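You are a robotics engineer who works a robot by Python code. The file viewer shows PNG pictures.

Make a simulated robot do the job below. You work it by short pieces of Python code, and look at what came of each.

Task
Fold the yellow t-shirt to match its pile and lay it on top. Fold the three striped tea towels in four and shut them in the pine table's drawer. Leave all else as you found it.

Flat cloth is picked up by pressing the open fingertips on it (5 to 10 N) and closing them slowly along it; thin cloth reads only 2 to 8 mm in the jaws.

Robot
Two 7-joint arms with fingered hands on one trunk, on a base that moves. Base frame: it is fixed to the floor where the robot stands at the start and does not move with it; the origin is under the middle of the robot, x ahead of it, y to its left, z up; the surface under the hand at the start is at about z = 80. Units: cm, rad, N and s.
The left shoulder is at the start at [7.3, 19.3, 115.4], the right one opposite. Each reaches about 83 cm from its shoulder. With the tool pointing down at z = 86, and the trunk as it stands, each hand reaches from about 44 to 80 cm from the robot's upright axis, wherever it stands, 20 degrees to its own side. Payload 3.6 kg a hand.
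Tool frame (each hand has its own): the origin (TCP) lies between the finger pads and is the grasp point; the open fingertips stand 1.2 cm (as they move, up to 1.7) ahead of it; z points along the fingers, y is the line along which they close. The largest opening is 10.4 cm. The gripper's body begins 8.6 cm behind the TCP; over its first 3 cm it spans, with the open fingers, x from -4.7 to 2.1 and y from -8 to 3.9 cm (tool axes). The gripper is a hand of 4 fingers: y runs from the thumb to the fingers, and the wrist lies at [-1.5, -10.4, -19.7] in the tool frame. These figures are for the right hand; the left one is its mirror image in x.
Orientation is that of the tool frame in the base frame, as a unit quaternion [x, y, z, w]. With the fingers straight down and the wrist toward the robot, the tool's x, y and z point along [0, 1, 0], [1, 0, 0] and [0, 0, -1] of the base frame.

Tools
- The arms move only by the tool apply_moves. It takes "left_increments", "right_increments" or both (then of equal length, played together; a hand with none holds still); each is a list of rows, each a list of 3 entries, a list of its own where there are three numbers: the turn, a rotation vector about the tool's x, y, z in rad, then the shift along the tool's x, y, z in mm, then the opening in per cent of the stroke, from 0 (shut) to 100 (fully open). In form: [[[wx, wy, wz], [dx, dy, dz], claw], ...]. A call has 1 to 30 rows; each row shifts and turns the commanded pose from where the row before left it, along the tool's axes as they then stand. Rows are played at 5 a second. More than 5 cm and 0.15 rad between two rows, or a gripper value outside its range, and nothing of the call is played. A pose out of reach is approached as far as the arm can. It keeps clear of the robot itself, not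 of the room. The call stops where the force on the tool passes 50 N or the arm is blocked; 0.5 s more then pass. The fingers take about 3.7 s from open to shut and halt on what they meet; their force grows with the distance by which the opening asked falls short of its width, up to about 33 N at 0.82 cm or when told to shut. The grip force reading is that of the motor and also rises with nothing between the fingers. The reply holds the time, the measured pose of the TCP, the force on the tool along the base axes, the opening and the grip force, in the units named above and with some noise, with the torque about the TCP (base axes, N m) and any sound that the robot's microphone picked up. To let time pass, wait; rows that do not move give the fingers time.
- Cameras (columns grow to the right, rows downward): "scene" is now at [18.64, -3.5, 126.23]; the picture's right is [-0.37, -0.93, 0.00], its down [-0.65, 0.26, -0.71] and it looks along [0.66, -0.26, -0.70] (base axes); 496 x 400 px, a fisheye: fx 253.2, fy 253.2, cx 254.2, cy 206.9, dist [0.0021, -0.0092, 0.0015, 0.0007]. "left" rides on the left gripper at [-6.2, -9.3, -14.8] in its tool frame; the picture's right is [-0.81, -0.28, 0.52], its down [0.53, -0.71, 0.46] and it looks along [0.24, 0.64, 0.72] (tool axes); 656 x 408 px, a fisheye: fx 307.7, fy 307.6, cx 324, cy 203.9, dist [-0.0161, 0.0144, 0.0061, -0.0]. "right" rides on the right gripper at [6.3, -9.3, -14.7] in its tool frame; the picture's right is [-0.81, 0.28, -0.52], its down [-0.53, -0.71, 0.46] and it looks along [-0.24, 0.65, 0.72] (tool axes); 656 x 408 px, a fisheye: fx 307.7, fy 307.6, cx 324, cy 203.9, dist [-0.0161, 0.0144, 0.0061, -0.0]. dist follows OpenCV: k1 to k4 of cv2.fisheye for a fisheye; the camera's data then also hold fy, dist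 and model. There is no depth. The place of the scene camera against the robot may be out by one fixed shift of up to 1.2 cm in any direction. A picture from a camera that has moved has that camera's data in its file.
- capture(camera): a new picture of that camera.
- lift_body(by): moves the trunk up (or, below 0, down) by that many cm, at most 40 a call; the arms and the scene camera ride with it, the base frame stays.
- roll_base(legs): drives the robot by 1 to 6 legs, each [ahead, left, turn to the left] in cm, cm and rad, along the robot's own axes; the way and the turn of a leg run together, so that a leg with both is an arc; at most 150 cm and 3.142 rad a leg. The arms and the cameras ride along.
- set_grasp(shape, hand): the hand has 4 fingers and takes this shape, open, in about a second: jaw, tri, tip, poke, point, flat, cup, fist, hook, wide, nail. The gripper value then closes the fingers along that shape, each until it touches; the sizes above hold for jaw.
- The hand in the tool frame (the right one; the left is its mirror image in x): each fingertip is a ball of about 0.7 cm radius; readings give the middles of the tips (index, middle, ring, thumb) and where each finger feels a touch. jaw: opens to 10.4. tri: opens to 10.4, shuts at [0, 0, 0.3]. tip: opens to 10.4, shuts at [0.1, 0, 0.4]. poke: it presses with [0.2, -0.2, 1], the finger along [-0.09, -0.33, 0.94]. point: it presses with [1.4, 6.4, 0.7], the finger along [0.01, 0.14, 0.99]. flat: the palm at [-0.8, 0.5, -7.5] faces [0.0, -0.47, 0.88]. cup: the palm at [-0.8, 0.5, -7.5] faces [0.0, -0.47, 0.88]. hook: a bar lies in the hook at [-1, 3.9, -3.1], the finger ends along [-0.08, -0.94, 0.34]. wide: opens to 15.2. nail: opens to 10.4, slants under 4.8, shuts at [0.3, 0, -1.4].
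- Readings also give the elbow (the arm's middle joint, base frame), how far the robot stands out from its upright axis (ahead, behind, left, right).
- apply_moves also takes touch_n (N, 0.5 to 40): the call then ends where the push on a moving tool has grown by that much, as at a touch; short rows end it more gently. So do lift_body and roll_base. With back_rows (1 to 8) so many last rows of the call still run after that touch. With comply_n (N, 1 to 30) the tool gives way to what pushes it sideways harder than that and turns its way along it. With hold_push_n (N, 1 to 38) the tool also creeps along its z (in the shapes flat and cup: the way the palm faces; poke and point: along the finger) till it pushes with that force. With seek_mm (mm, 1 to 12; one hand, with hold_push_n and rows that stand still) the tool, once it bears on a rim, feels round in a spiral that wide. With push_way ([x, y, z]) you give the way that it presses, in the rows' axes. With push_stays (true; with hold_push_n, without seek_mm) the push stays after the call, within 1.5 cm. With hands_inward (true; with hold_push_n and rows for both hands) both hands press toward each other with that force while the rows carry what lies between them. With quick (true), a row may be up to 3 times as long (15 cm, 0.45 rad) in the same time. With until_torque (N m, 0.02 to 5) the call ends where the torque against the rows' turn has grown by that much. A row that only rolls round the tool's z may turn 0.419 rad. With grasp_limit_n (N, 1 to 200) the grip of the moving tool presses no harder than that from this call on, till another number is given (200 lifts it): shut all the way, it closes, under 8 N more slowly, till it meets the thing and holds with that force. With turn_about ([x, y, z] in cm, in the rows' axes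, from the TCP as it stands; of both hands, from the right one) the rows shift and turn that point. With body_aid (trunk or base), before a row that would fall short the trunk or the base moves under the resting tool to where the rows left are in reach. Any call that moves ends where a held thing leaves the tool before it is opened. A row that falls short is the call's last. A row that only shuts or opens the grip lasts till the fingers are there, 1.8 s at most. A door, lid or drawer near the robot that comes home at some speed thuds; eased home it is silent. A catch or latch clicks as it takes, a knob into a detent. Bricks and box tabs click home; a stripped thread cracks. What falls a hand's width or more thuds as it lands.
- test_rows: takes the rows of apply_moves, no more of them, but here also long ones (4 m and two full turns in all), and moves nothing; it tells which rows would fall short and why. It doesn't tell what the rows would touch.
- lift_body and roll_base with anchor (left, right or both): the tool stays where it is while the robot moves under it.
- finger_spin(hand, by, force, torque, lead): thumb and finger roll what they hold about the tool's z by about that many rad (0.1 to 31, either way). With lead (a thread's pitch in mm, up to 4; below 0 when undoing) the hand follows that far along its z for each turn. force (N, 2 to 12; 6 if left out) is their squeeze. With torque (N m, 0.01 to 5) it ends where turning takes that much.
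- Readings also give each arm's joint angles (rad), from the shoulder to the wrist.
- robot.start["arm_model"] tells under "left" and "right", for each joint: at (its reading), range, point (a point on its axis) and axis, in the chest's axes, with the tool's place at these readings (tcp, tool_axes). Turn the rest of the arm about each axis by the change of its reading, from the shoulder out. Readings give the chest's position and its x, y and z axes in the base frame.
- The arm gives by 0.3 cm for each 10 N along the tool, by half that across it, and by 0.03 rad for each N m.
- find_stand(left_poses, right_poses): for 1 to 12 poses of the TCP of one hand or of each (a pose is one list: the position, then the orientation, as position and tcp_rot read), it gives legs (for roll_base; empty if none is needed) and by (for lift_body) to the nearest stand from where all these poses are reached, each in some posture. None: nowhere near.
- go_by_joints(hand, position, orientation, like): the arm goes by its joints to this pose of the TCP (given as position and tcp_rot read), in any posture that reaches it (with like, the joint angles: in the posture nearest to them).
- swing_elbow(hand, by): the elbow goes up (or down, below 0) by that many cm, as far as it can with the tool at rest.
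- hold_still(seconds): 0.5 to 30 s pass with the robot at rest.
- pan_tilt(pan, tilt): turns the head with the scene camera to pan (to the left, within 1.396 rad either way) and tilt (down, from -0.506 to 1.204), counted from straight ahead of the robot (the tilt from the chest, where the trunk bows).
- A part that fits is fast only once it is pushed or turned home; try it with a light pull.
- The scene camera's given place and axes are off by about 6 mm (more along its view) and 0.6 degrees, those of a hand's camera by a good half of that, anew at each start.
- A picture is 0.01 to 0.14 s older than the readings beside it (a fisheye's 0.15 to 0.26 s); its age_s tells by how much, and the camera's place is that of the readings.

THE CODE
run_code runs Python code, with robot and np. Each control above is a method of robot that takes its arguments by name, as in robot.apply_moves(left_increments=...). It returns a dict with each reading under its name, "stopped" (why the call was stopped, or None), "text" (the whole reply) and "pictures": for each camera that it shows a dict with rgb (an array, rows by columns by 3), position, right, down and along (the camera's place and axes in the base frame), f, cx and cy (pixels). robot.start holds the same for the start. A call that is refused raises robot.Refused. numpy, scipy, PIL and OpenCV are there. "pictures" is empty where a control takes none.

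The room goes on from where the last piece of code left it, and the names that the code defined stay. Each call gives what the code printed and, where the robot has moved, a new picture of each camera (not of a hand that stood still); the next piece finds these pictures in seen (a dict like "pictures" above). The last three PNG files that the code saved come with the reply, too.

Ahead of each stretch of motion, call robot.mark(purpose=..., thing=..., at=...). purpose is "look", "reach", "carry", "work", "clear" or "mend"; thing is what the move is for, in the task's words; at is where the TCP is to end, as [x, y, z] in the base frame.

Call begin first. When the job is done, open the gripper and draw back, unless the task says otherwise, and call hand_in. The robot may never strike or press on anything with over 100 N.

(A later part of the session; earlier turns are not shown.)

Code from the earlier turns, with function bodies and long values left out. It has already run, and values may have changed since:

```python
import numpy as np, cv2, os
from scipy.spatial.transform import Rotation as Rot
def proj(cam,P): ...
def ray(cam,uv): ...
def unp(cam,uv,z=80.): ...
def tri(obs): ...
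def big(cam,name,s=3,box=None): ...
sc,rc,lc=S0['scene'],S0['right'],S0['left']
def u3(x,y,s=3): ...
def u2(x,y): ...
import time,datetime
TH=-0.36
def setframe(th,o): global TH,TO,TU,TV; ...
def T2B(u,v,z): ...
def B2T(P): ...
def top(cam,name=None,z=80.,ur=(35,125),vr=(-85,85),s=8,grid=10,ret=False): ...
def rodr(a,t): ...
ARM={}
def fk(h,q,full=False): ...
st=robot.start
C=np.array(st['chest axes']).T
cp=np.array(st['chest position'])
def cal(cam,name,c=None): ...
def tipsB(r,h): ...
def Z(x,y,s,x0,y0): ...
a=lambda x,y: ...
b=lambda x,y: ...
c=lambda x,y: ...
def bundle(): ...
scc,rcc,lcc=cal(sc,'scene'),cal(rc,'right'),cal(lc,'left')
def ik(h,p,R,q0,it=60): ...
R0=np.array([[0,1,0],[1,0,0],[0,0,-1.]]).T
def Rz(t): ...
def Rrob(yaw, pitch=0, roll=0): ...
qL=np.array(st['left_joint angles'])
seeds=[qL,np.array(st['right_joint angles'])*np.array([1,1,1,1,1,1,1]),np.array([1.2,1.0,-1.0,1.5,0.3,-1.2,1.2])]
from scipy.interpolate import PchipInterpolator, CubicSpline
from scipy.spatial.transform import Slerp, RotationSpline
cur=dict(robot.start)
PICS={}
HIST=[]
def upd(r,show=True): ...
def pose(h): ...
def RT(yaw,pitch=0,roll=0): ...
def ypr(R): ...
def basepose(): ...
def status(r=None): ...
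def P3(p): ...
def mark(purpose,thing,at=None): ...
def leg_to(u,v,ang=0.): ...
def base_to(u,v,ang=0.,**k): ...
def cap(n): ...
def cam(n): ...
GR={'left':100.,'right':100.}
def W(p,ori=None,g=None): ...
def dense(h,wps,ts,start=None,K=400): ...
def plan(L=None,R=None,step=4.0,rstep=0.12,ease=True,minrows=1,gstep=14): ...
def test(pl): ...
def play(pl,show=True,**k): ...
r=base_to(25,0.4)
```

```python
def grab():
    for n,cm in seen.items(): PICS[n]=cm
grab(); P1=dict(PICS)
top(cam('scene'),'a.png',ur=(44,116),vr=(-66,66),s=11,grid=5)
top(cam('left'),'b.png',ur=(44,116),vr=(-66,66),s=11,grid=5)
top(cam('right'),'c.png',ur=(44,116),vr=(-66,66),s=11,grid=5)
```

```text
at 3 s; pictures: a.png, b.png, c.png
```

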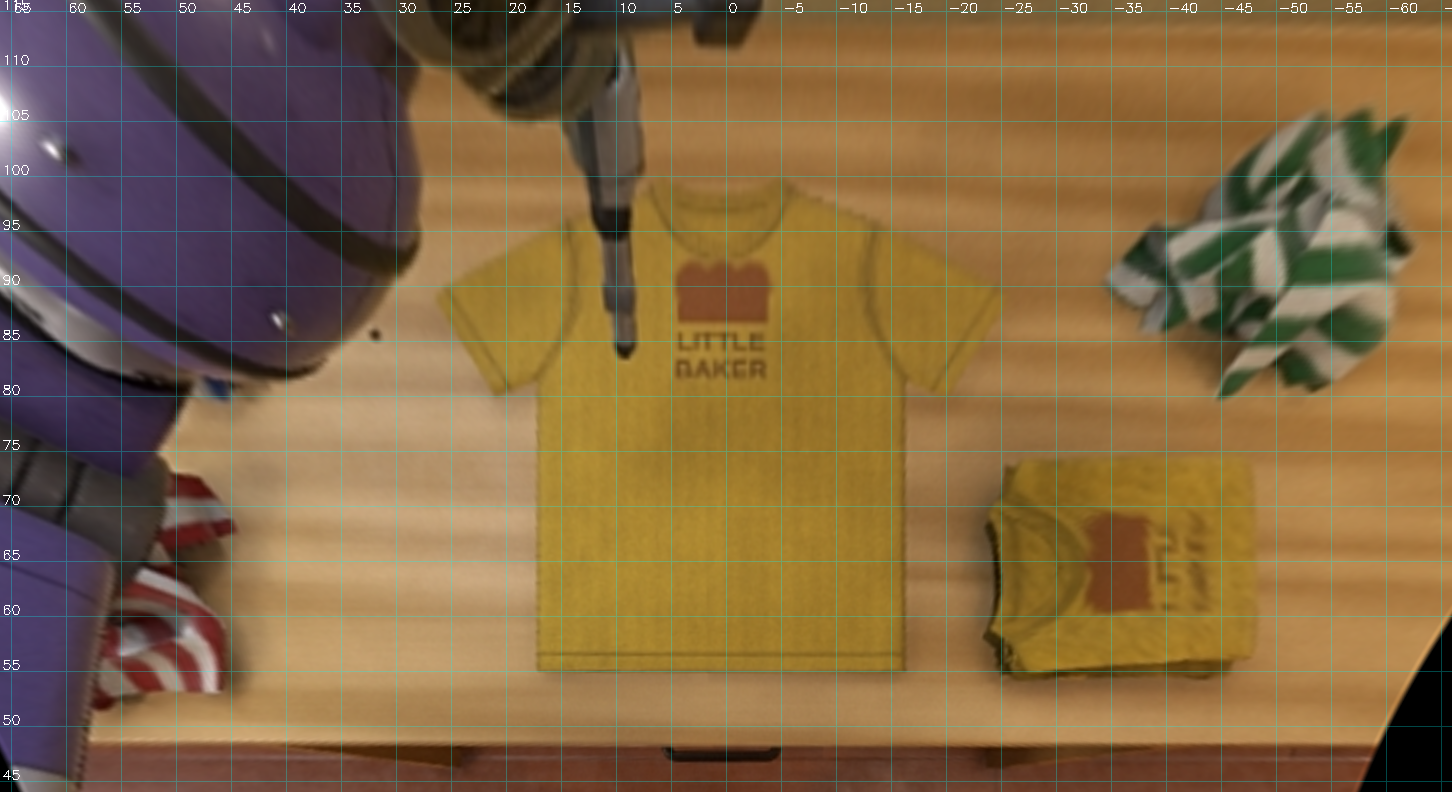

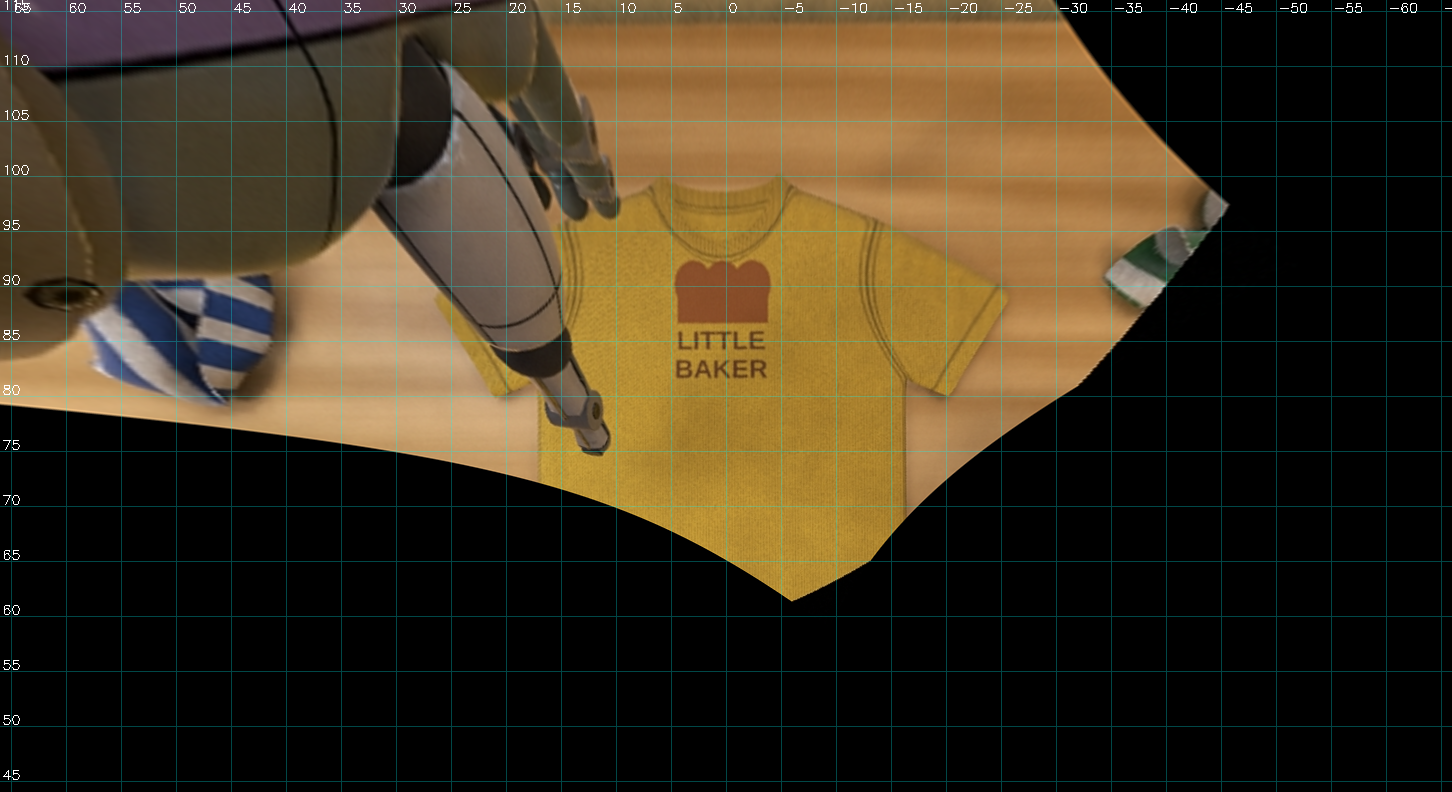

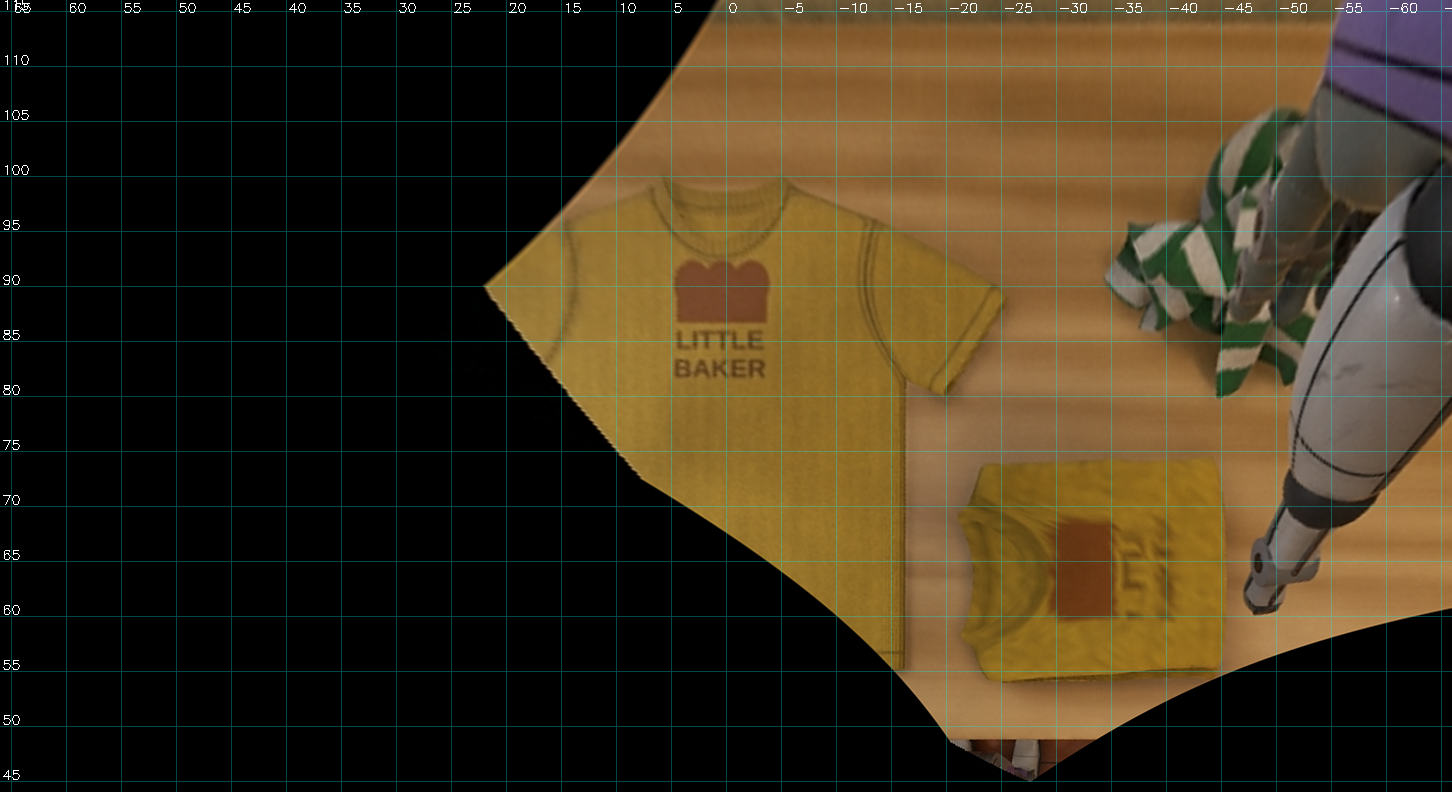

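```python
VC=0.4
def sym(u,dv,z,yaw=0,pitch=0,g=None,vc=None):
    vc=VC if vc is None else vc
    def o(s): return Rz(TH)@rodr(np.array([0,1.,0]),-np.radians(pitch))@Rrob(np.radians(-s*yaw))
    return W((u,vc+dv,z),o(1),g),W((u,vc-dv,z),o(-1),g)
def both(lst): return dict(L=[a for a,b in lst],R=[b for a,b in lst])
for yaw in (0,25):
  for uend in (68,64,60,56):
    pl=plan(**both([sym(93.5,13,88,yaw,0,35),sym(93.5,13,81.3,yaw),sym(93,13,105,yaw,25),sym(100,13,125,yaw,60),sym(uend+22,13,103,yaw,25),sym(uend,13,82,yaw,0)]))
    print(yaw,uend,end=' '); test(pl)
```

```text
0 68 rows 41 | right hand would fall short: row 2, 3, 4, 5, 6, 7, 8 (row 2: joint 2, 7 at its end (1 is at the shoulder); short by 8.0 cm and 0.017 rad; another posture of the arm reaches the last pose; with body_aid the robot looks for a place from which the rows are in reach)
left fingertips at the last pose, as now bent (base frame): [[73.6, -13.6, 81.7], [74.3, -12.1, 81.6], [74.9, -10.6, 82.0], [62.9, -9.0, 81.8]]
right fingertips at the last pose, as now bent (base frame): [[64.9, -36.8, 81.7], [64.4, -38.5, 81.6], [63.8, -40.1, 82.0], [53.7, -33.4, 81.8]]
0 64 rows 41 | right hand would fall short: row 2, 3, 4, 5, 6, 7 (row 2: joint 2, 7 at its end (1 is at the shoulder); short by 8.1 cm and 0.017 rad; another posture of the arm reaches the last pose; with body_aid the robot looks for a place from which the rows are in reach)
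left fingertips at the last pose, as now bent (base frame): [[69.8, -12.2, 81.7], [70.5, -10.7, 81.6], [71.2, -9.2, 82.0], [59.1, -7.6, 81.8]]
right fingertips at the last pose, as now bent (base frame): [[61.2, -35.5, 81.8], [60.7, -37.1, 81.7], [60.1, -38.7, 82.1], [50.0, -32.0, 81.8]]
0 60 rows 42 | left hand would fall short: row 20, 21 (row 20: joint 4 at its end (1 is at the shoulder); short by 5.0 cm and 0.07 rad; the last pose is in reach with the trunk moved by 5.0 cm; with body_aid the robot looks for a place from which the rows are in reach)
right hand would fall short: row 2, 3, 4, 5, 6, 7, 8, 20, 21 (row 2: joint 2, 7 at its end (1 is at the shoulder); short by 8.0 cm and 0.017 rad; the last pose is in reach with the trunk moved by 5.0 cm; with body_aid the robot looks for a place from which the rows are in reach)
left fingertips at the last pose, as now bent (base frame): [[66.1, -10.8, 81.7], [66.8, -9.3, 81.6], [67.5, -7.8, 82.0], [55.4, -6.2, 81.8]]
right fingertips at the
0 56 rows 42 | left hand would fall short: row 18, 19, 20, 21 (row 18: joint 4 at its end (1 is at the shoulder); short by 0.8 cm and 0.017 rad; the last pose is in reach with the trunk moved by 10.0 cm; with body_aid the robot looks for a place from which the rows are in reach)
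right hand would fall short: row 2, 3, 4, 5, 6, 7, 18, 19, 20, 21 (row 2: joint 2, 7 at its end (1 is at the shoulder); short by 8.1 cm and 0.017 rad; the last pose is in reach with the trunk moved by 10.0 cm; with body_aid the robot looks for a place from which the rows are in reach)
left fingertips at the last pose, as now bent (base frame): [[62.4, -9.5, 81.7], [63.1, -7.9, 81.6], [63.7, -6.4, 82.0], [51.6, -4.8, 81.8]]
right fi
25 68 rows 41 | right hand would fall short: row 2, 3, 4, 5, 6, 7, 8, 9, 10, 11, 12 (row 2: joint 2, 7 at its end (1 is at the shoulder); short by 5.1 cm and 0.035 rad; another posture of the arm reaches the last pose; with body_aid the robot looks for a place from which the rows are in reach)
left fingertips at the last pose, as now bent (base frame): [[72.0, -15.6, 81.7], [73.3, -14.5, 81.6], [74.5, -13.4, 82.0], [64.2, -6.8, 81.8]]
right fingertips at the last pose, as now bent (base frame): [[65.0, -34.3, 81.7], [65.3, -36.0, 81.6], [65.4, -37.7, 82.0], [53.4, -35.9, 81.8]]
25 64 rows 41 | right hand would fall short: row 2, 3, 4, 5, 6, 7, 8, 9, 10, 11 (row 2: joint 2, 7 at its end (1 is at the shoulder); short by 5.1 cm and 0.035 rad; another posture of the arm reaches the last pose; with body_aid the robot looks for a place from which the rows are in reach)
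left fingertips at the last pose, as now bent (base frame): [[68.3, -14.2, 81.7], [69.6, -13.1, 81.6], [70.8, -12.0, 82.0], [60.5, -5.5, 81.8]]
right fingertips at the last pose, as now bent (base frame): [[61.3, -32.9, 81.8], [61.5, -34.6, 81.7], [61.6, -36.3, 82.1], [49.6, -34.5, 81.9]]
25 60 rows 42 | left hand would fall short: row 20, 21 (row 20: joint 4 at its end (1 is at the shoulder); short by 1.1 cm and 0.017 rad; the last pose is in reach with the trunk moved by 5.0 cm; with body_aid the robot looks for a place from which the rows are in reach)
right hand would fall short: row 2, 3, 4, 5, 6, 7, 8, 9, 10, 11, 12, 20, 21 (row 2: joint 2, 7 at its end (1 is at the shoulder); short by 5.1 cm and 0.035 rad; the last pose is in reach with the trunk moved by 5.0 cm; with body_aid the robot looks for a place from which the rows are in reach)
left fingertips at the last pose, as now bent (base frame): [[64.6, -12.8, 81.7], [65.8, -11.7, 81.6], [67.0, -10.6, 82.0], [56.8, -4.1, 81.8]]
right
25 56 rows 42 | left hand would fall short: row 19, 20, 21 (row 19: joint 4 at its end (1 is at the shoulder); short by 6.4 cm and 0.087 rad; the last pose is in reach with the trunk moved by 5.0 cm; with body_aid the robot looks for a place from which the rows are in reach)
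right hand would fall short: row 2, 3, 4, 5, 6, 7, 8, 9, 10, 11, 19, 20, 21 (row 2: joint 2, 7 at its end (1 is at the shoulder); short by 5.1 cm and 0.035 rad; the last pose is in reach with the trunk moved by 5.0 cm; with body_aid the robot looks for a place from which the rows are in reach)
left fingertips at the last pose, as now bent (base frame): [[60.8, -11.4, 81.7], [62.1, -10.3, 81.6], [63.3, -9.2, 82.0], [53.0, -2.7, 81.8]]
ri
at 3 s; pictures: scene
```

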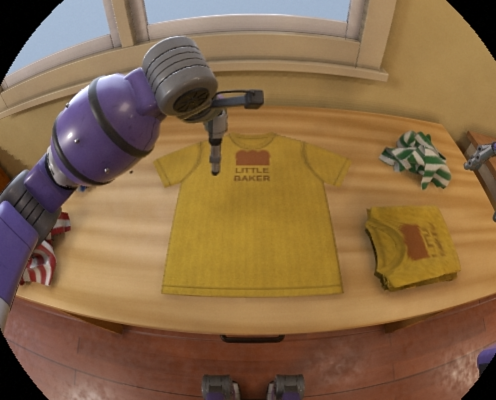

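```python
def chest():
    return np.array(cur['chest position']),Rot.from_matrix(np.array(cur['chest axes']).T).as_matrix()
def ikT(h,p,R,q0):
    cp,C=chest(); return ik(h,C.T@(P3(p)-cp),C.T@R,np.array(q0,float),100)
l,r_=sym(91,13,89,25,0,38)
q,e=ikT('right',r_[0],r_[1],[1.45,0.7,-1.1,1.5,0.6,-1.4,1.2]); print(q.round(2),e)
cp,C=chest(); print(B2T(fk('right',q,True)[2]@C.T+cp).round(0))
# joint path check
q0=np.array(cur['right_joint angles'])
for t in np.linspace(0,1,7):
    p,R,pts,_=fk('right',q0+(q-q0)*t,True); print(B2T(C@p+cp).round(0),ypr(C@R).round(0),B2T(C@pts[3]+cp).round(0))
```

```text
[ 1.68  0.6  -1.12  1.39  1.04 -1.08  0.28] 3.350400793503913e-05
[[ 33. -12. 115.]
 [ 33. -19. 115.]
 [ 40. -24. 112.]
 [ 58. -34. 106.]
 [ 67. -31. 106.]
 [ 82. -18. 109.]
 [ 85. -17. 104.]]
[ 64. -41.  99.] [ 0. -0. -0.] [ 33. -39. 139.]
[ 71. -46. 100.] [-5. 20.  3.] [ 31. -46. 132.]
[ 77. -49.  99.] [-14.  30.   6.] [ 32. -49. 122.]
[ 82. -49.  94.] [-20.  28.   7.] [ 36. -50. 114.]
[ 87. -41.  89.] [-16.  20.   5.] [ 43. -47. 108.]
[ 91. -28.  87.] [-0.  9.  2.] [ 51. -42. 105.]
[ 91. -13.  89.] [25.  0. -0.] [ 58. -34. 106.]
at 3 s; pictures: none, as the robot has not moved
```

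```python
def quat(R): return Rot.from_matrix(R).as_quat().round(5).tolist()
mark('reach','yellow t-shirt',(92.8,VC-13,82.8))
l,r_=sym(87,15,97,22,0,38)
q,e=ikT('right',r_[0],r_[1],[1.45,0.7,-1.1,1.5,0.6,-1.4,1.2]); print(q.round(2),e)
r=upd(robot.go_by_joints(hand='right',position=P3(r_[0]).round(2).tolist(),orientation=quat(r_[1]),like=q.round(3).tolist()))
pl=plan(**both([sym(92,13,88,25,0,42),sym(92.8,13,82.8,25,0,38)])); t=test(pl)
if 'short' not in t['text']: play(pl); print(cur['left_fingertips'],cur['right_fingertips'])
```

```text
[ 1.74  0.73 -1.04  1.64  1.07 -1.29  0.42] 7.528417147990039e-06
  L [79.2  6.5 92.7] ypr [-0. -0.  0.] w 10.37 gf 0.0 F [ 0.1 -0.1 -0.1] q [1.55, 0.52, -1.03, 1.98, 0.61, -1.71, 1.09] elb [ 58.  33. 102.]
  R [ 87.1 -14.6  97. ] ypr [22. -0. -0.] w 10.37 gf 0.1 F [-0.4 -0.4  0.1] q [1.73, 0.72, -1.0, 1.64, 1.06, -1.31, 0.4] elb [ 57. -38. 108.]
  base [ 2.5803e+01  2.7600e-01 -1.0000e-03] t 7.5 chest [ 31.    0.4 116.3]
rows 7 | every row is in reach
left fingertips at the last pose, as now bent (base frame): [[95.3, -24.2, 82.5], [96.6, -23.1, 82.4], [97.8, -22.0, 82.8], [87.5, -15.5, 82.6]]
right fingertips at the last pose, as now bent (base frame): [[88.3, -42.9, 82.5], [88.6, -44.6, 82.4], [88.7, -46.3, 82.8], [76.7, -44.5, 82.6]]
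  L [92.8 13.4 82.8] ypr [-25.   0.  -0.] w 3.68 gf 0.0 F [ 0.   0.  -0.1] q [1.54, 0.49, -1.01, 1.2, 0.95, -1.0, 0.14] elb [ 58.  32. 102.]
  R [ 92.8 -12.6  82.8] ypr [25. -0.  0.] w 3.77 gf 0.1 F [-0.3  0.1  0.2] q [1.57, 0.5, -1.06, 1.2, 0.97, -0.98, 0.17] elb [ 58. -32. 102.]
  base [ 2.5803e+01  2.7600e-01 -1.0000e-03] t 9.3 chest [ 31.    0.4 116.3]
[[-0.55, 2.53, 0.34], [1.05, 2.57, 0.39], [2.74, 2.68, 0.01], [0.02, -2.64, 0.27]] [[0.61, 2.47, 0.37], [-1.04, 2.6, 0.29], [-2.66, 2.93, -0.02], [0.06, -2.58, 0.3]]
at 9 s; pictures: scene, right, left
```

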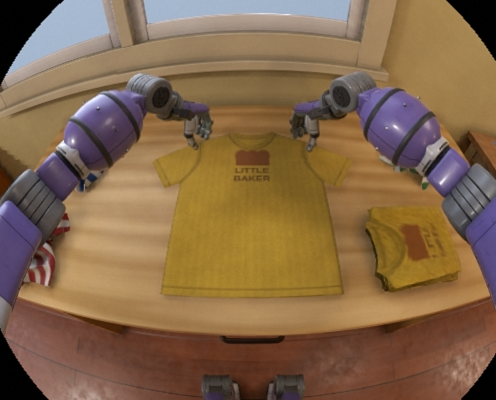

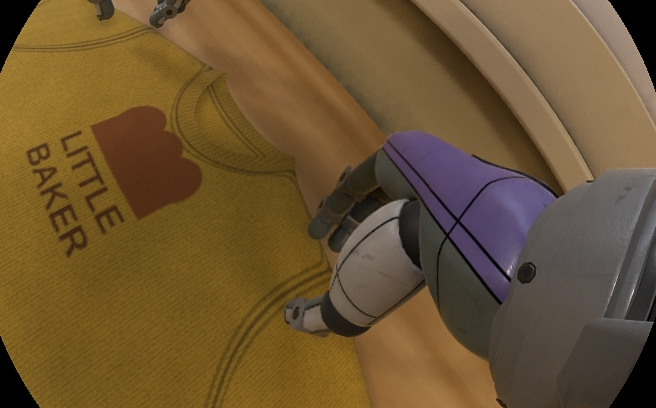

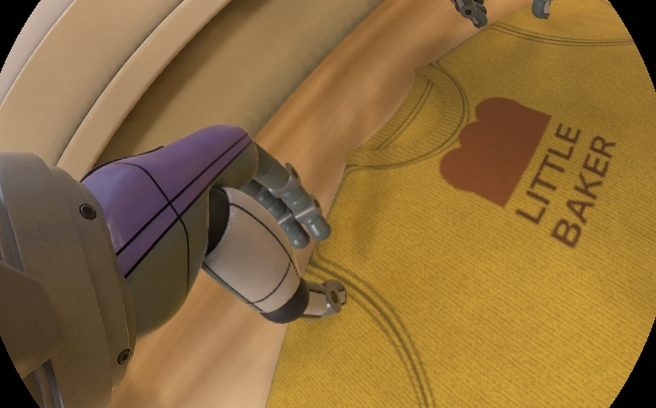

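```python
def pinch(hands,down=1.0,f=7,nwait=4,nclose=8,shift=None,show=True):
    pl={}
    for h in hands:
        g=GR[h]; dn=down[h] if isinstance(down,dict) else down
        rows=[[[0,0,0],[0,0,dn*5],g],[[0,0,0],[0,0,dn*5],g]]+[[[0,0,0],[0,0,0],g]]*nwait
        sh=0 if shift is None else shift.get(h,0)
        rows+=[[[0,0,0],[0,sh*10/nclose,0],round(g*(1-(i+1)/nclose),1)] for i in range(nclose)]+[[[0,0,0],[0,0,0],0]]*2
        pl[h+'_increments']=rows
    return play(pl,show,hold_push_n=f)
t0=time.time()
r=pinch(['left','right'],1.2); print(r['text']); print(time.time()-t0)
```

```text
L [92.8 13.3 81.3] ypr [-25.   0.  -0.] w 0.35 gf 33.1 F [-1.2  0.3  8.2] q [1.52, 0.48, -1.01, 1.17, 0.94, -0.96, 0.12] elb [ 58.  32. 101.]
  R [ 92.9 -12.5  81.3] ypr [25.  0.  0.] w 0.0 gf 33.1 F [0.7 1.3 5.7] q [1.54, 0.49, -1.06, 1.17, 0.97, -0.94, 0.14] elb [ 58. -31. 102.]
  base [ 2.5803e+01  2.7600e-01 -1.0000e-03] t 15.0 chest [ 30.9   0.4 116.3]
time_s: 15.0
left_position: [91.68, -19.76, 81.26]
left_tcp_rot: [0.925, 0.379, 0.001, 0.004]
left_contact_force: [-1.0, 0.7, 8.2]
left_mean force: [-0.01, -0.5, 7.09]
left_ft_torque: [-0.1, -0.02, 0.0]
left_gripper_width: 0.35
left_finger_force: 33.1
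left_shape: jaw
left_fingertips: [[-0.57, 0.99, 0.37], [1.07, 0.54, 0.06], [2.71, 0.48, -0.04], [-0.13, -0.15, 0.03]]
left_joint angles: [1.518, 0.48, -1.007, 1.171, 0.939, -0.962, 0.124]
left_elbow: [65.4, 9.7, 101.2]
right_position: [82.74, -43.98, 81.26]
right_tcp_rot: [0.676, 0.737, 0.003, 0.002]
right_contact_force: [1.1, 1.0, 5.7]
right_mean force: [-0.04, 0.6, 7.1]
right_ft_torque: [0.02, -0.1, 0.0]
right_gripper_width: 0.0
right_finger_force: 33.1
right_shape: jaw
right_fingertips: [[0.64, 0.15, 0.37], [-1.2, 0.39, 0.41], [-2.71, 0.03, 0.02], [-0.07, 0.95, -0.23]]
right_joint angles: [1.545, 0.489, -1.059, 1.166, 0.967, -0.939, 0.136]
right_elbow: [43.6, -49.5, 101.8]
left joints allow a turn about the tool's z of: [0.698, -1.745]
right joints allow a turn about the tool's z of: [1.745, -0.698]
trunk travel left (down, up): [-38.7, 14.9]
robot x, y, heading: [24.29, -8.71, -0.356]
stands out: [73.0, 26.0, 39.0, 39.0]
chest position: [29.08, -10.34, 116.28]
chest axes: [[0.818, -0.3042, -0.4883], [0.3485, 0.9373, -0.0001], [0.4577, -0.1701, 0.8727]]
head pan, tilt: [0.0, 0.949]
191.38011264801025
at 15 s; pictures: scene, right, left
```

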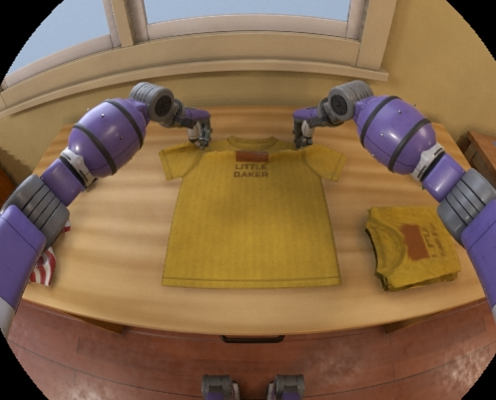

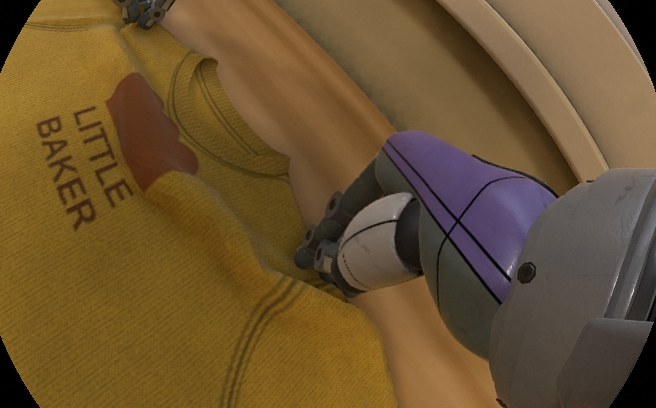

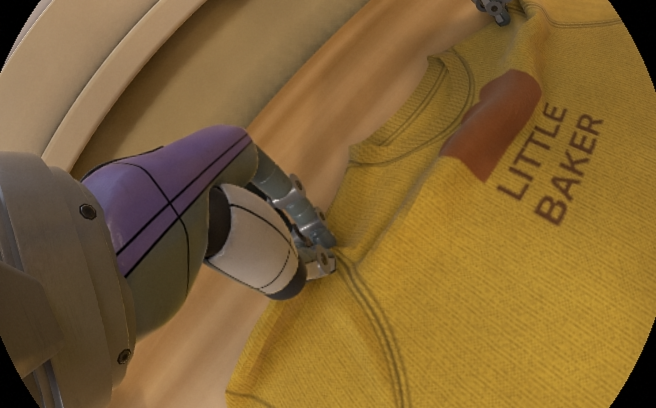

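```python
grab()
big(PICS['right'],'a.png',7,(240,180,400,330)); big(PICS['left'],'b.png',7,(250,170,410,320)); big(PICS['scene'],'c.png',7,(150,105,355,200))
```

```text
at 15 s; pictures: a.png, b.png, c.png
```

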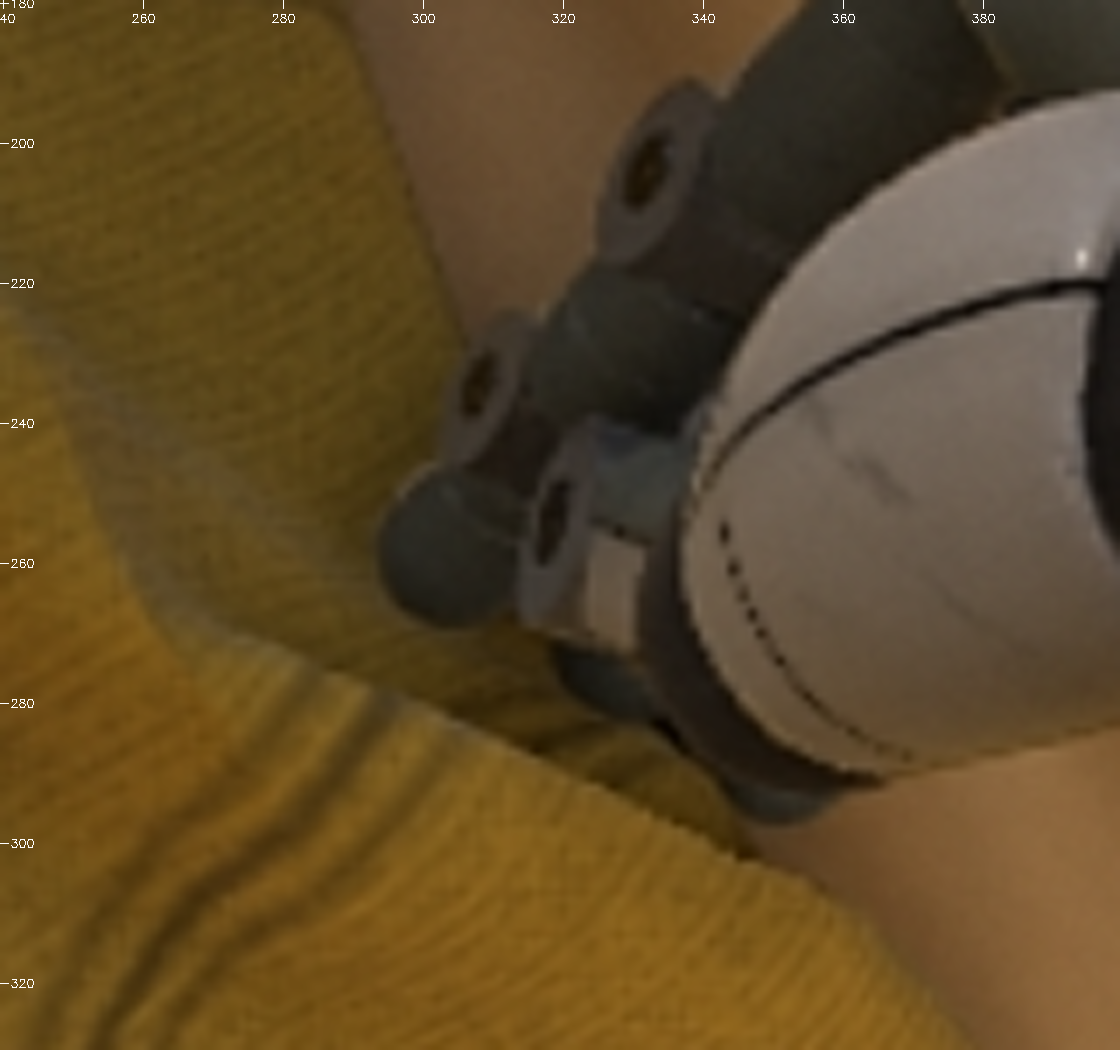

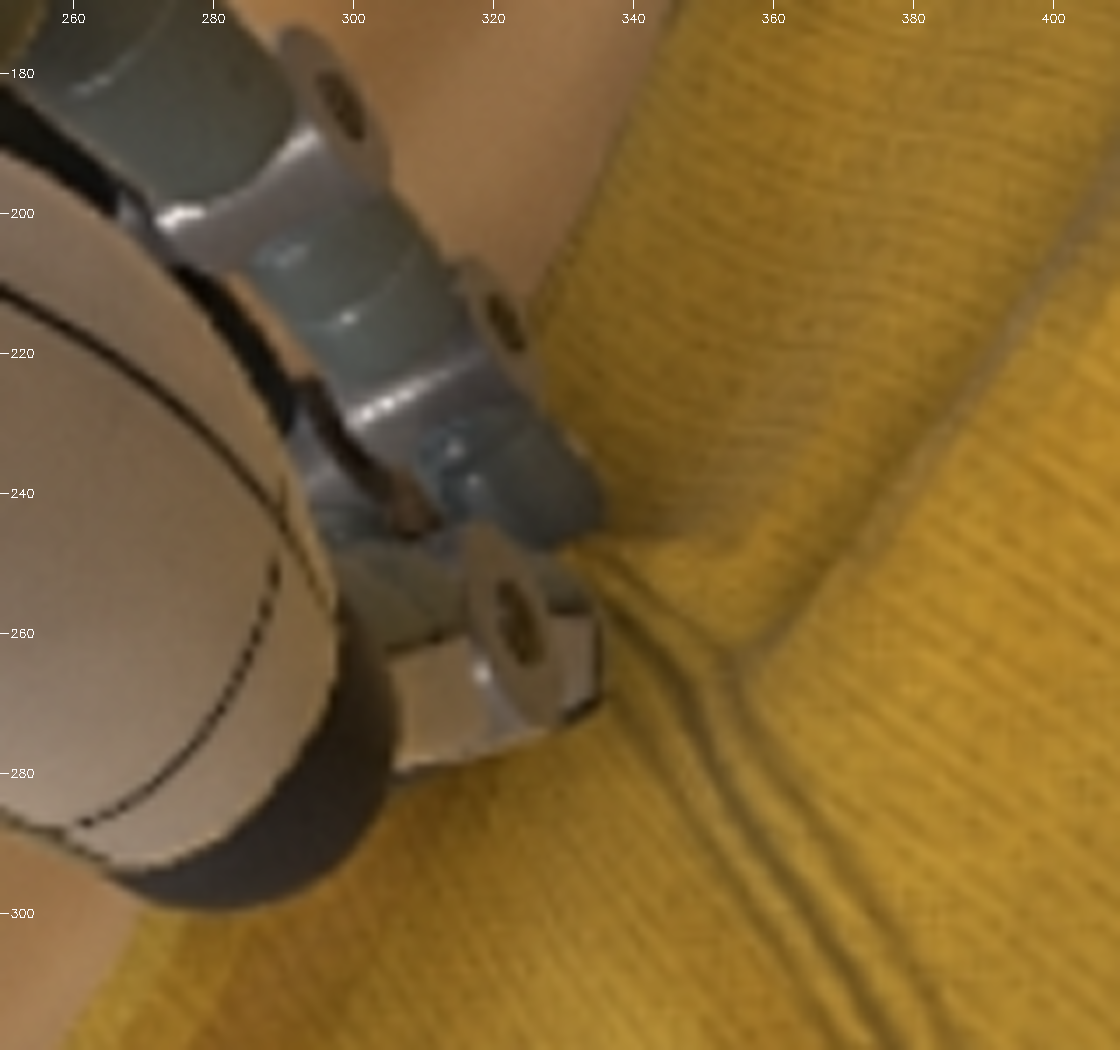

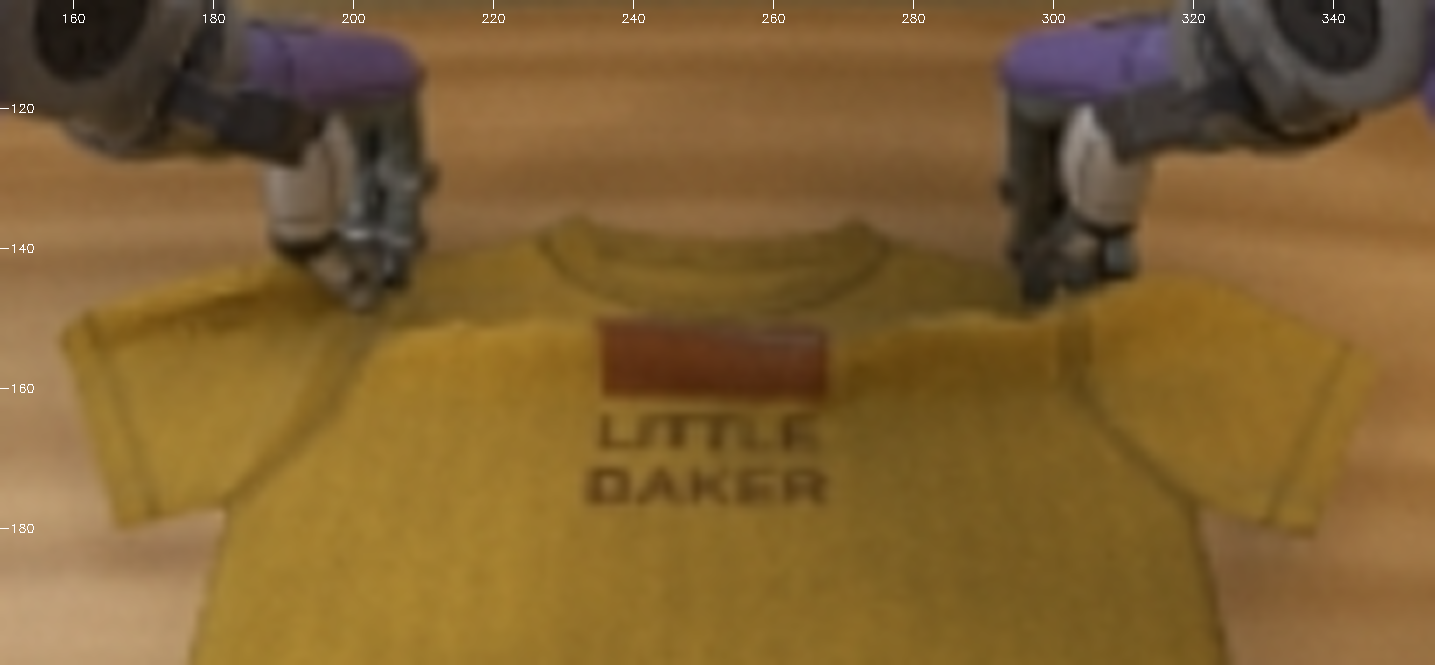

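```python
mark('work','yellow t-shirt',(92.8,VC+13,85.5))
pl=plan(**both([sym(92.8,13,85.5,25,0)]),step=1.5); play(pl); print(cur['left_fingertips'],cur['right_fingertips'])
```

```text
L [92.7 13.4 85. ] ypr [-25.  -0.  -0.] w 0.22 gf 33.2 F [-0.3 -0.1  0.1] q [1.57, 0.5, -0.99, 1.23, 0.96, -1.06, 0.15] elb [ 58.  32. 103.]
  R [ 92.7 -12.7  85.1] ypr [25. -0.  0.] w 0.0 gf 9.2 F [-0.1 -0.1 -0.3] q [1.59, 0.51, -1.03, 1.23, 0.98, -1.04, 0.17] elb [ 58. -32. 103.]
  base [ 2.5803e+01  2.7600e-01 -1.0000e-03] t 16.9 chest [ 31.    0.4 116.3]
[[-0.62, 1.15, 0.45], [0.97, 0.48, 0.2], [2.77, 0.37, 0.07], [-0.3, -0.26, 0.11]] [[0.82, 0.33, 0.42], [-1.09, 0.35, 0.43], [-2.69, 0.26, 0.0], [-0.07, 0.95, -0.23]]
at 17 s; pictures: scene, right, left
```

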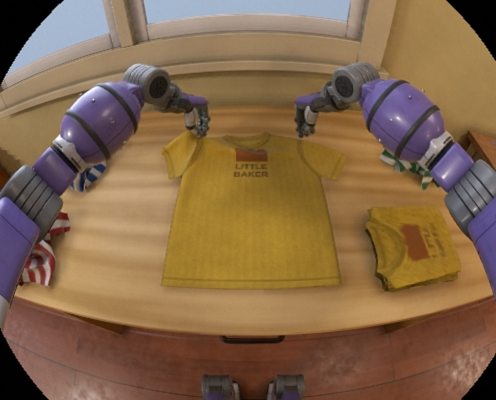

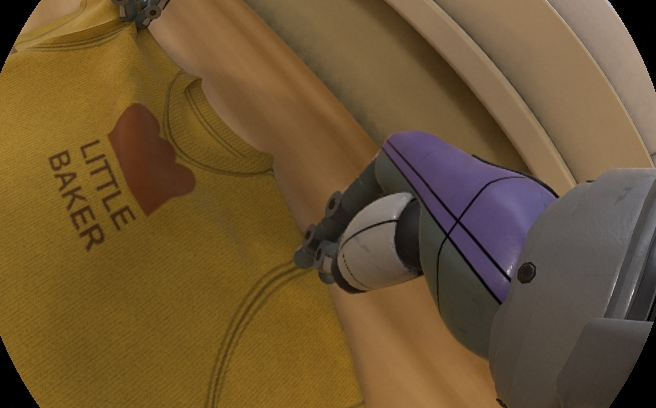

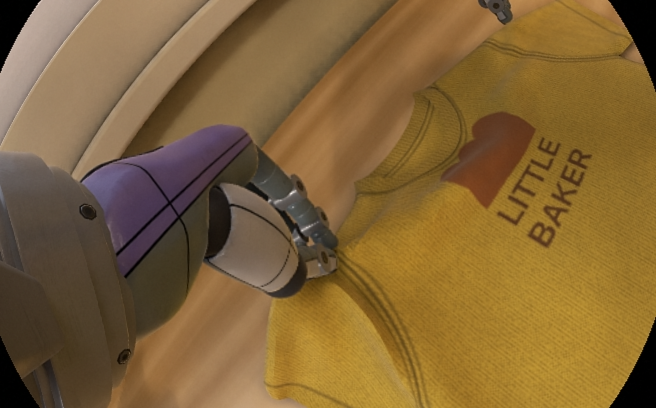

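```python
grab()
top(cam('right'),'a.png',ur=(76,104),vr=(-30,10),s=30,grid=2)
top(cam('left'),'b.png',ur=(76,104),vr=(-20,30),s=26,grid=2)
```

```text
at 17 s; pictures: a.png, b.png
```

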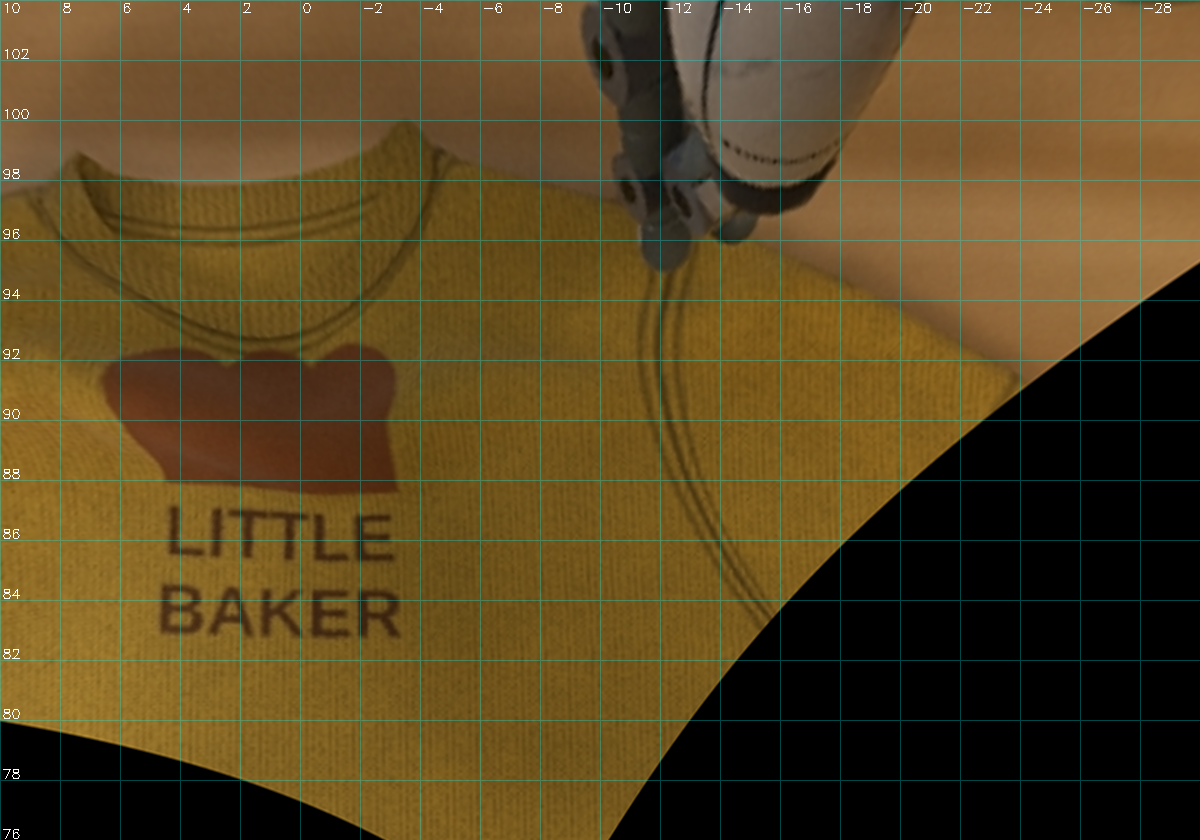

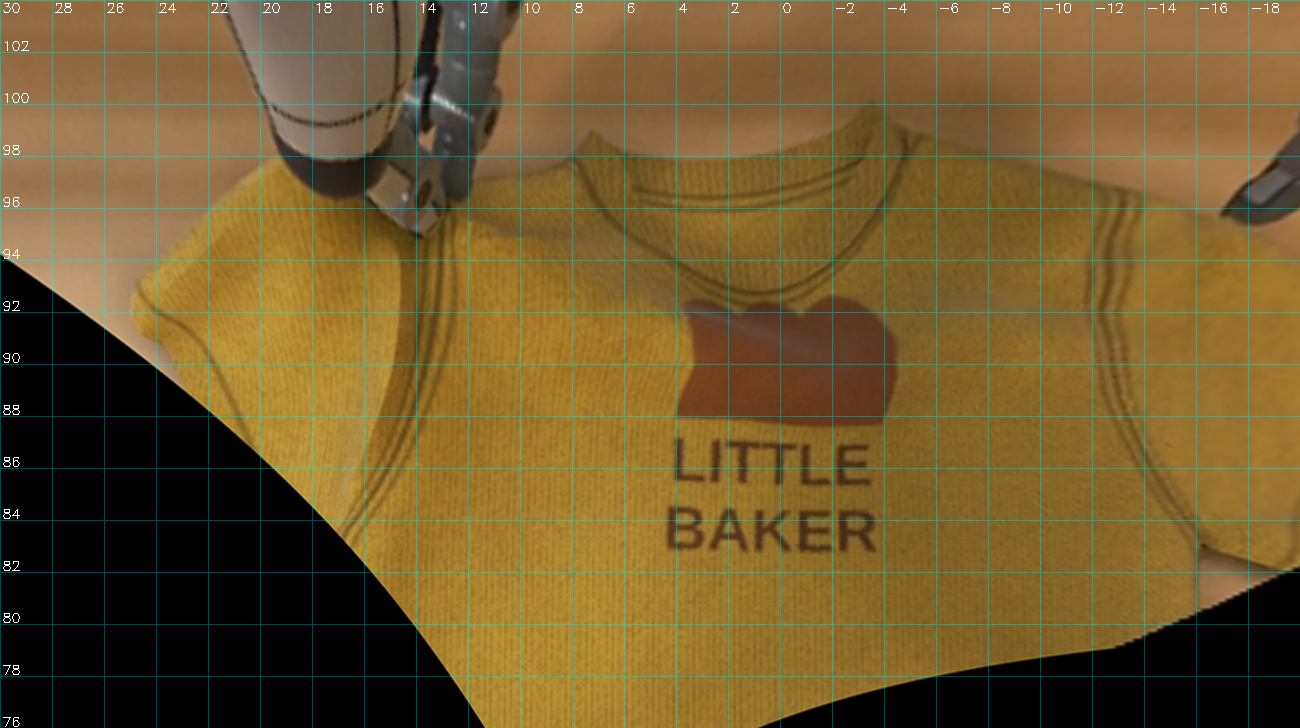

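```python
mark('mend','yellow t-shirt',(92.6,-12.2,81.3))
def still(h,gs): return {h+'_increments':[[[0,0,0],[0,0,0],g] for g in gs]}
pl=plan(R=[W((92.6,-12.2,83.0),(25,3,0),50)],minrows=6,gstep=9); play(pl,grasp_limit_n=12)
print(cur['right_fingertips'])
t0=time.time()
r=pinch(['right'],1.2,nwait=3,nclose=9); print(cur['right_fingertips'],time.time()-t0)
```

```text
L [92.7 13.4 85. ] ypr [-25.  -0.  -0.] w 0.22 gf 32.6 F [-0.4 -0.1 -0.1] q [1.57, 0.5, -0.99, 1.23, 0.96, -1.06, 0.15] elb [ 58.  32. 103.]
  R [ 92.6 -12.2  83. ] ypr [25.  3. -0.] w 4.52 gf 0.1 F [-0.3 -0.1  0. ] q [1.53, 0.52, -1.03, 1.27, 0.92, -0.95, 0.19] elb [ 58. -32. 102.]
  base [ 2.5803e+01  2.7600e-01 -1.0000e-03] t 19.4 chest [ 31.    0.4 116.3]
[[0.64, 3.17, 0.38], [-1.12, 3.33, 0.36], [-2.8, 3.15, 0.04], [0.02, -3.24, 0.28]]
  L [92.8 13.5 85. ] ypr [-25.  -0.  -0.] w 0.22 gf 33.0 F [ 0.  -0.1 -0.1] q [1.57, 0.5, -0.99, 1.23, 0.96, -1.06, 0.14] elb [ 58.  32. 103.]
  R [ 92.8 -12.1  81.1] ypr [25.  4. -0.] w 1.27 gf 11.7 F [0.6 0.5 6.8] q [1.5, 0.51, -1.03, 1.23, 0.91, -0.9, 0.17] elb [ 57. -32. 101.]
  base [ 2.5803e+01  2.7600e-01 -1.0000e-03] t 25.2 chest [ 30.9   0.4 116.3]
[[0.6, 0.98, 0.33], [-1.09, 1.2, 0.13], [-2.81, 0.92, 0.14], [0.05, -0.53, -0.05]] 406.64763712882996
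at 25 s; pictures: scene, right
```

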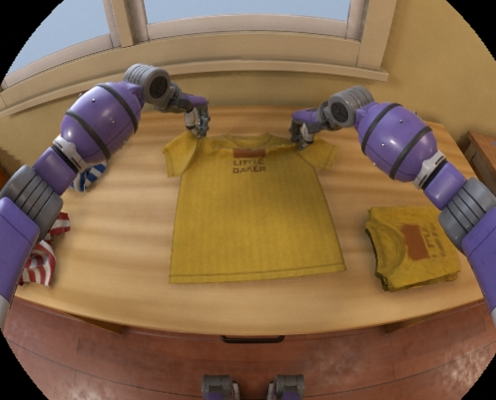

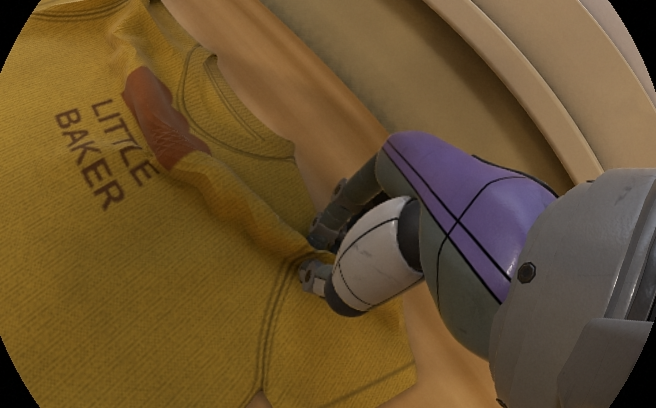

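```python
def tic():
    global _t0,_s0; _t0=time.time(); _s0=cur['time_s']
def toc(): print('wall %.0f s for sim %.1f s; now'%(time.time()-_t0,cur['time_s']-_s0),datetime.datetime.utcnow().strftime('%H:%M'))
tic()
mark('work','yellow t-shirt',(98,VC+12.8,124))
pl=plan(**both([sym(92.8,12.8,89,25,3),sym(93.5,12.8,105,25,22),sym(98,12.8,124,25,52)]),step=3.5); t=test(pl)
if 'short' not in t['text']: play(pl); print(cur['left_fingertips'],cur['right_fingertips'])
toc()
```

```text
rows 14 | every row is in reach
left fingertips at the last pose, as now bent (base frame): [[96.7, -23.1, 124.3], [97.3, -21.4, 124.6], [98.0, -20.0, 125.2], [96.2, -21.9, 123.7]]
right fingertips at the last pose, as now bent (base frame): [[88.8, -45.0, 123.9], [88.8, -46.5, 124.5], [88.3, -48.2, 125.0], [87.5, -45.6, 123.1]]
  L [ 97.9  13.  124. ] ypr [-38.  46.  29.] w 0.22 gf 33.0 F [-0.4 -0.5 -0.4] q [1.89, 0.58, -0.81, 1.58, 0.55, -0.92, 0.28] elb [ 60.  35. 112.]
  R [ 98.3 -12.4 123.6] ypr [ 37.  45. -28.] w 0.95 gf 12.1 F [-0.3  0.5 -0.1] q [1.92, 0.59, -0.85, 1.57, 0.57, -0.9, 0.3] elb [ 60. -34. 113.]
  base [ 2.5803e+01  2.7600e-01 -1.0000e-03] t 29.0 chest [ 31.    0.4 116.3]
[[-0.71, 1.07, 0.46], [0.95, 0.49, 0.16], [2.77, 0.37, 0.07], [-0.3, -0.12, 0.08]] [[0.61, 1.02, 0.45], [-0.96, 1.1, 0.32], [-2.75, 0.7, 0.16], [0.06, -0.33, -0.02]]
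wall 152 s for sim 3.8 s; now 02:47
at 29 s; pictures: scene, right, left
```

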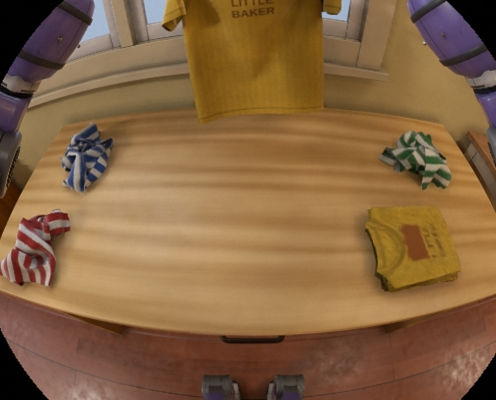

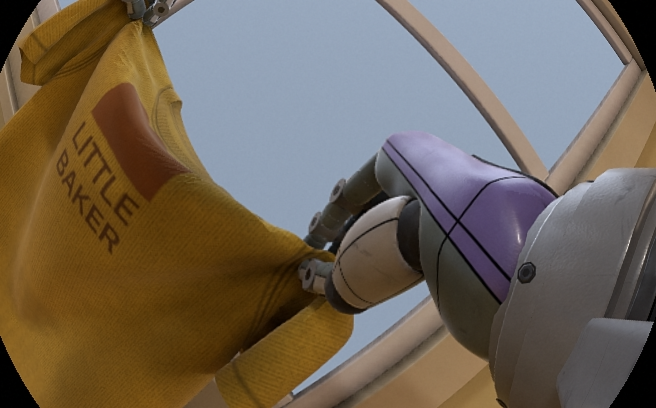

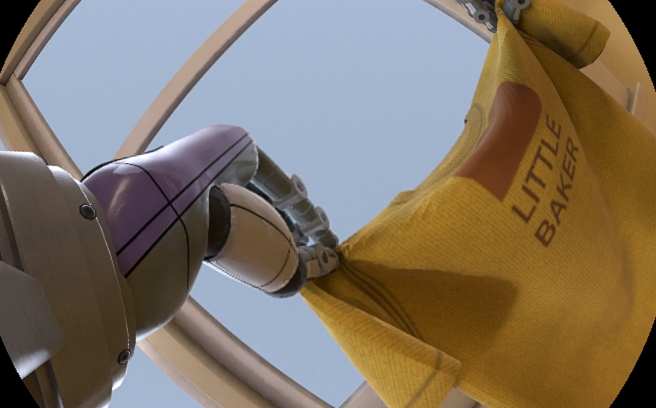

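```python
grab()
big(PICS['right'],'a.png',3,(0,0,420,408)); big(PICS['left'],'b.png',3,(250,0,656,408)); big(PICS['scene'],'c.png',6,(150,0,360,130))
P2=dict(PICS)
```

```text
at 29 s; pictures: a.png, b.png, c.png
```

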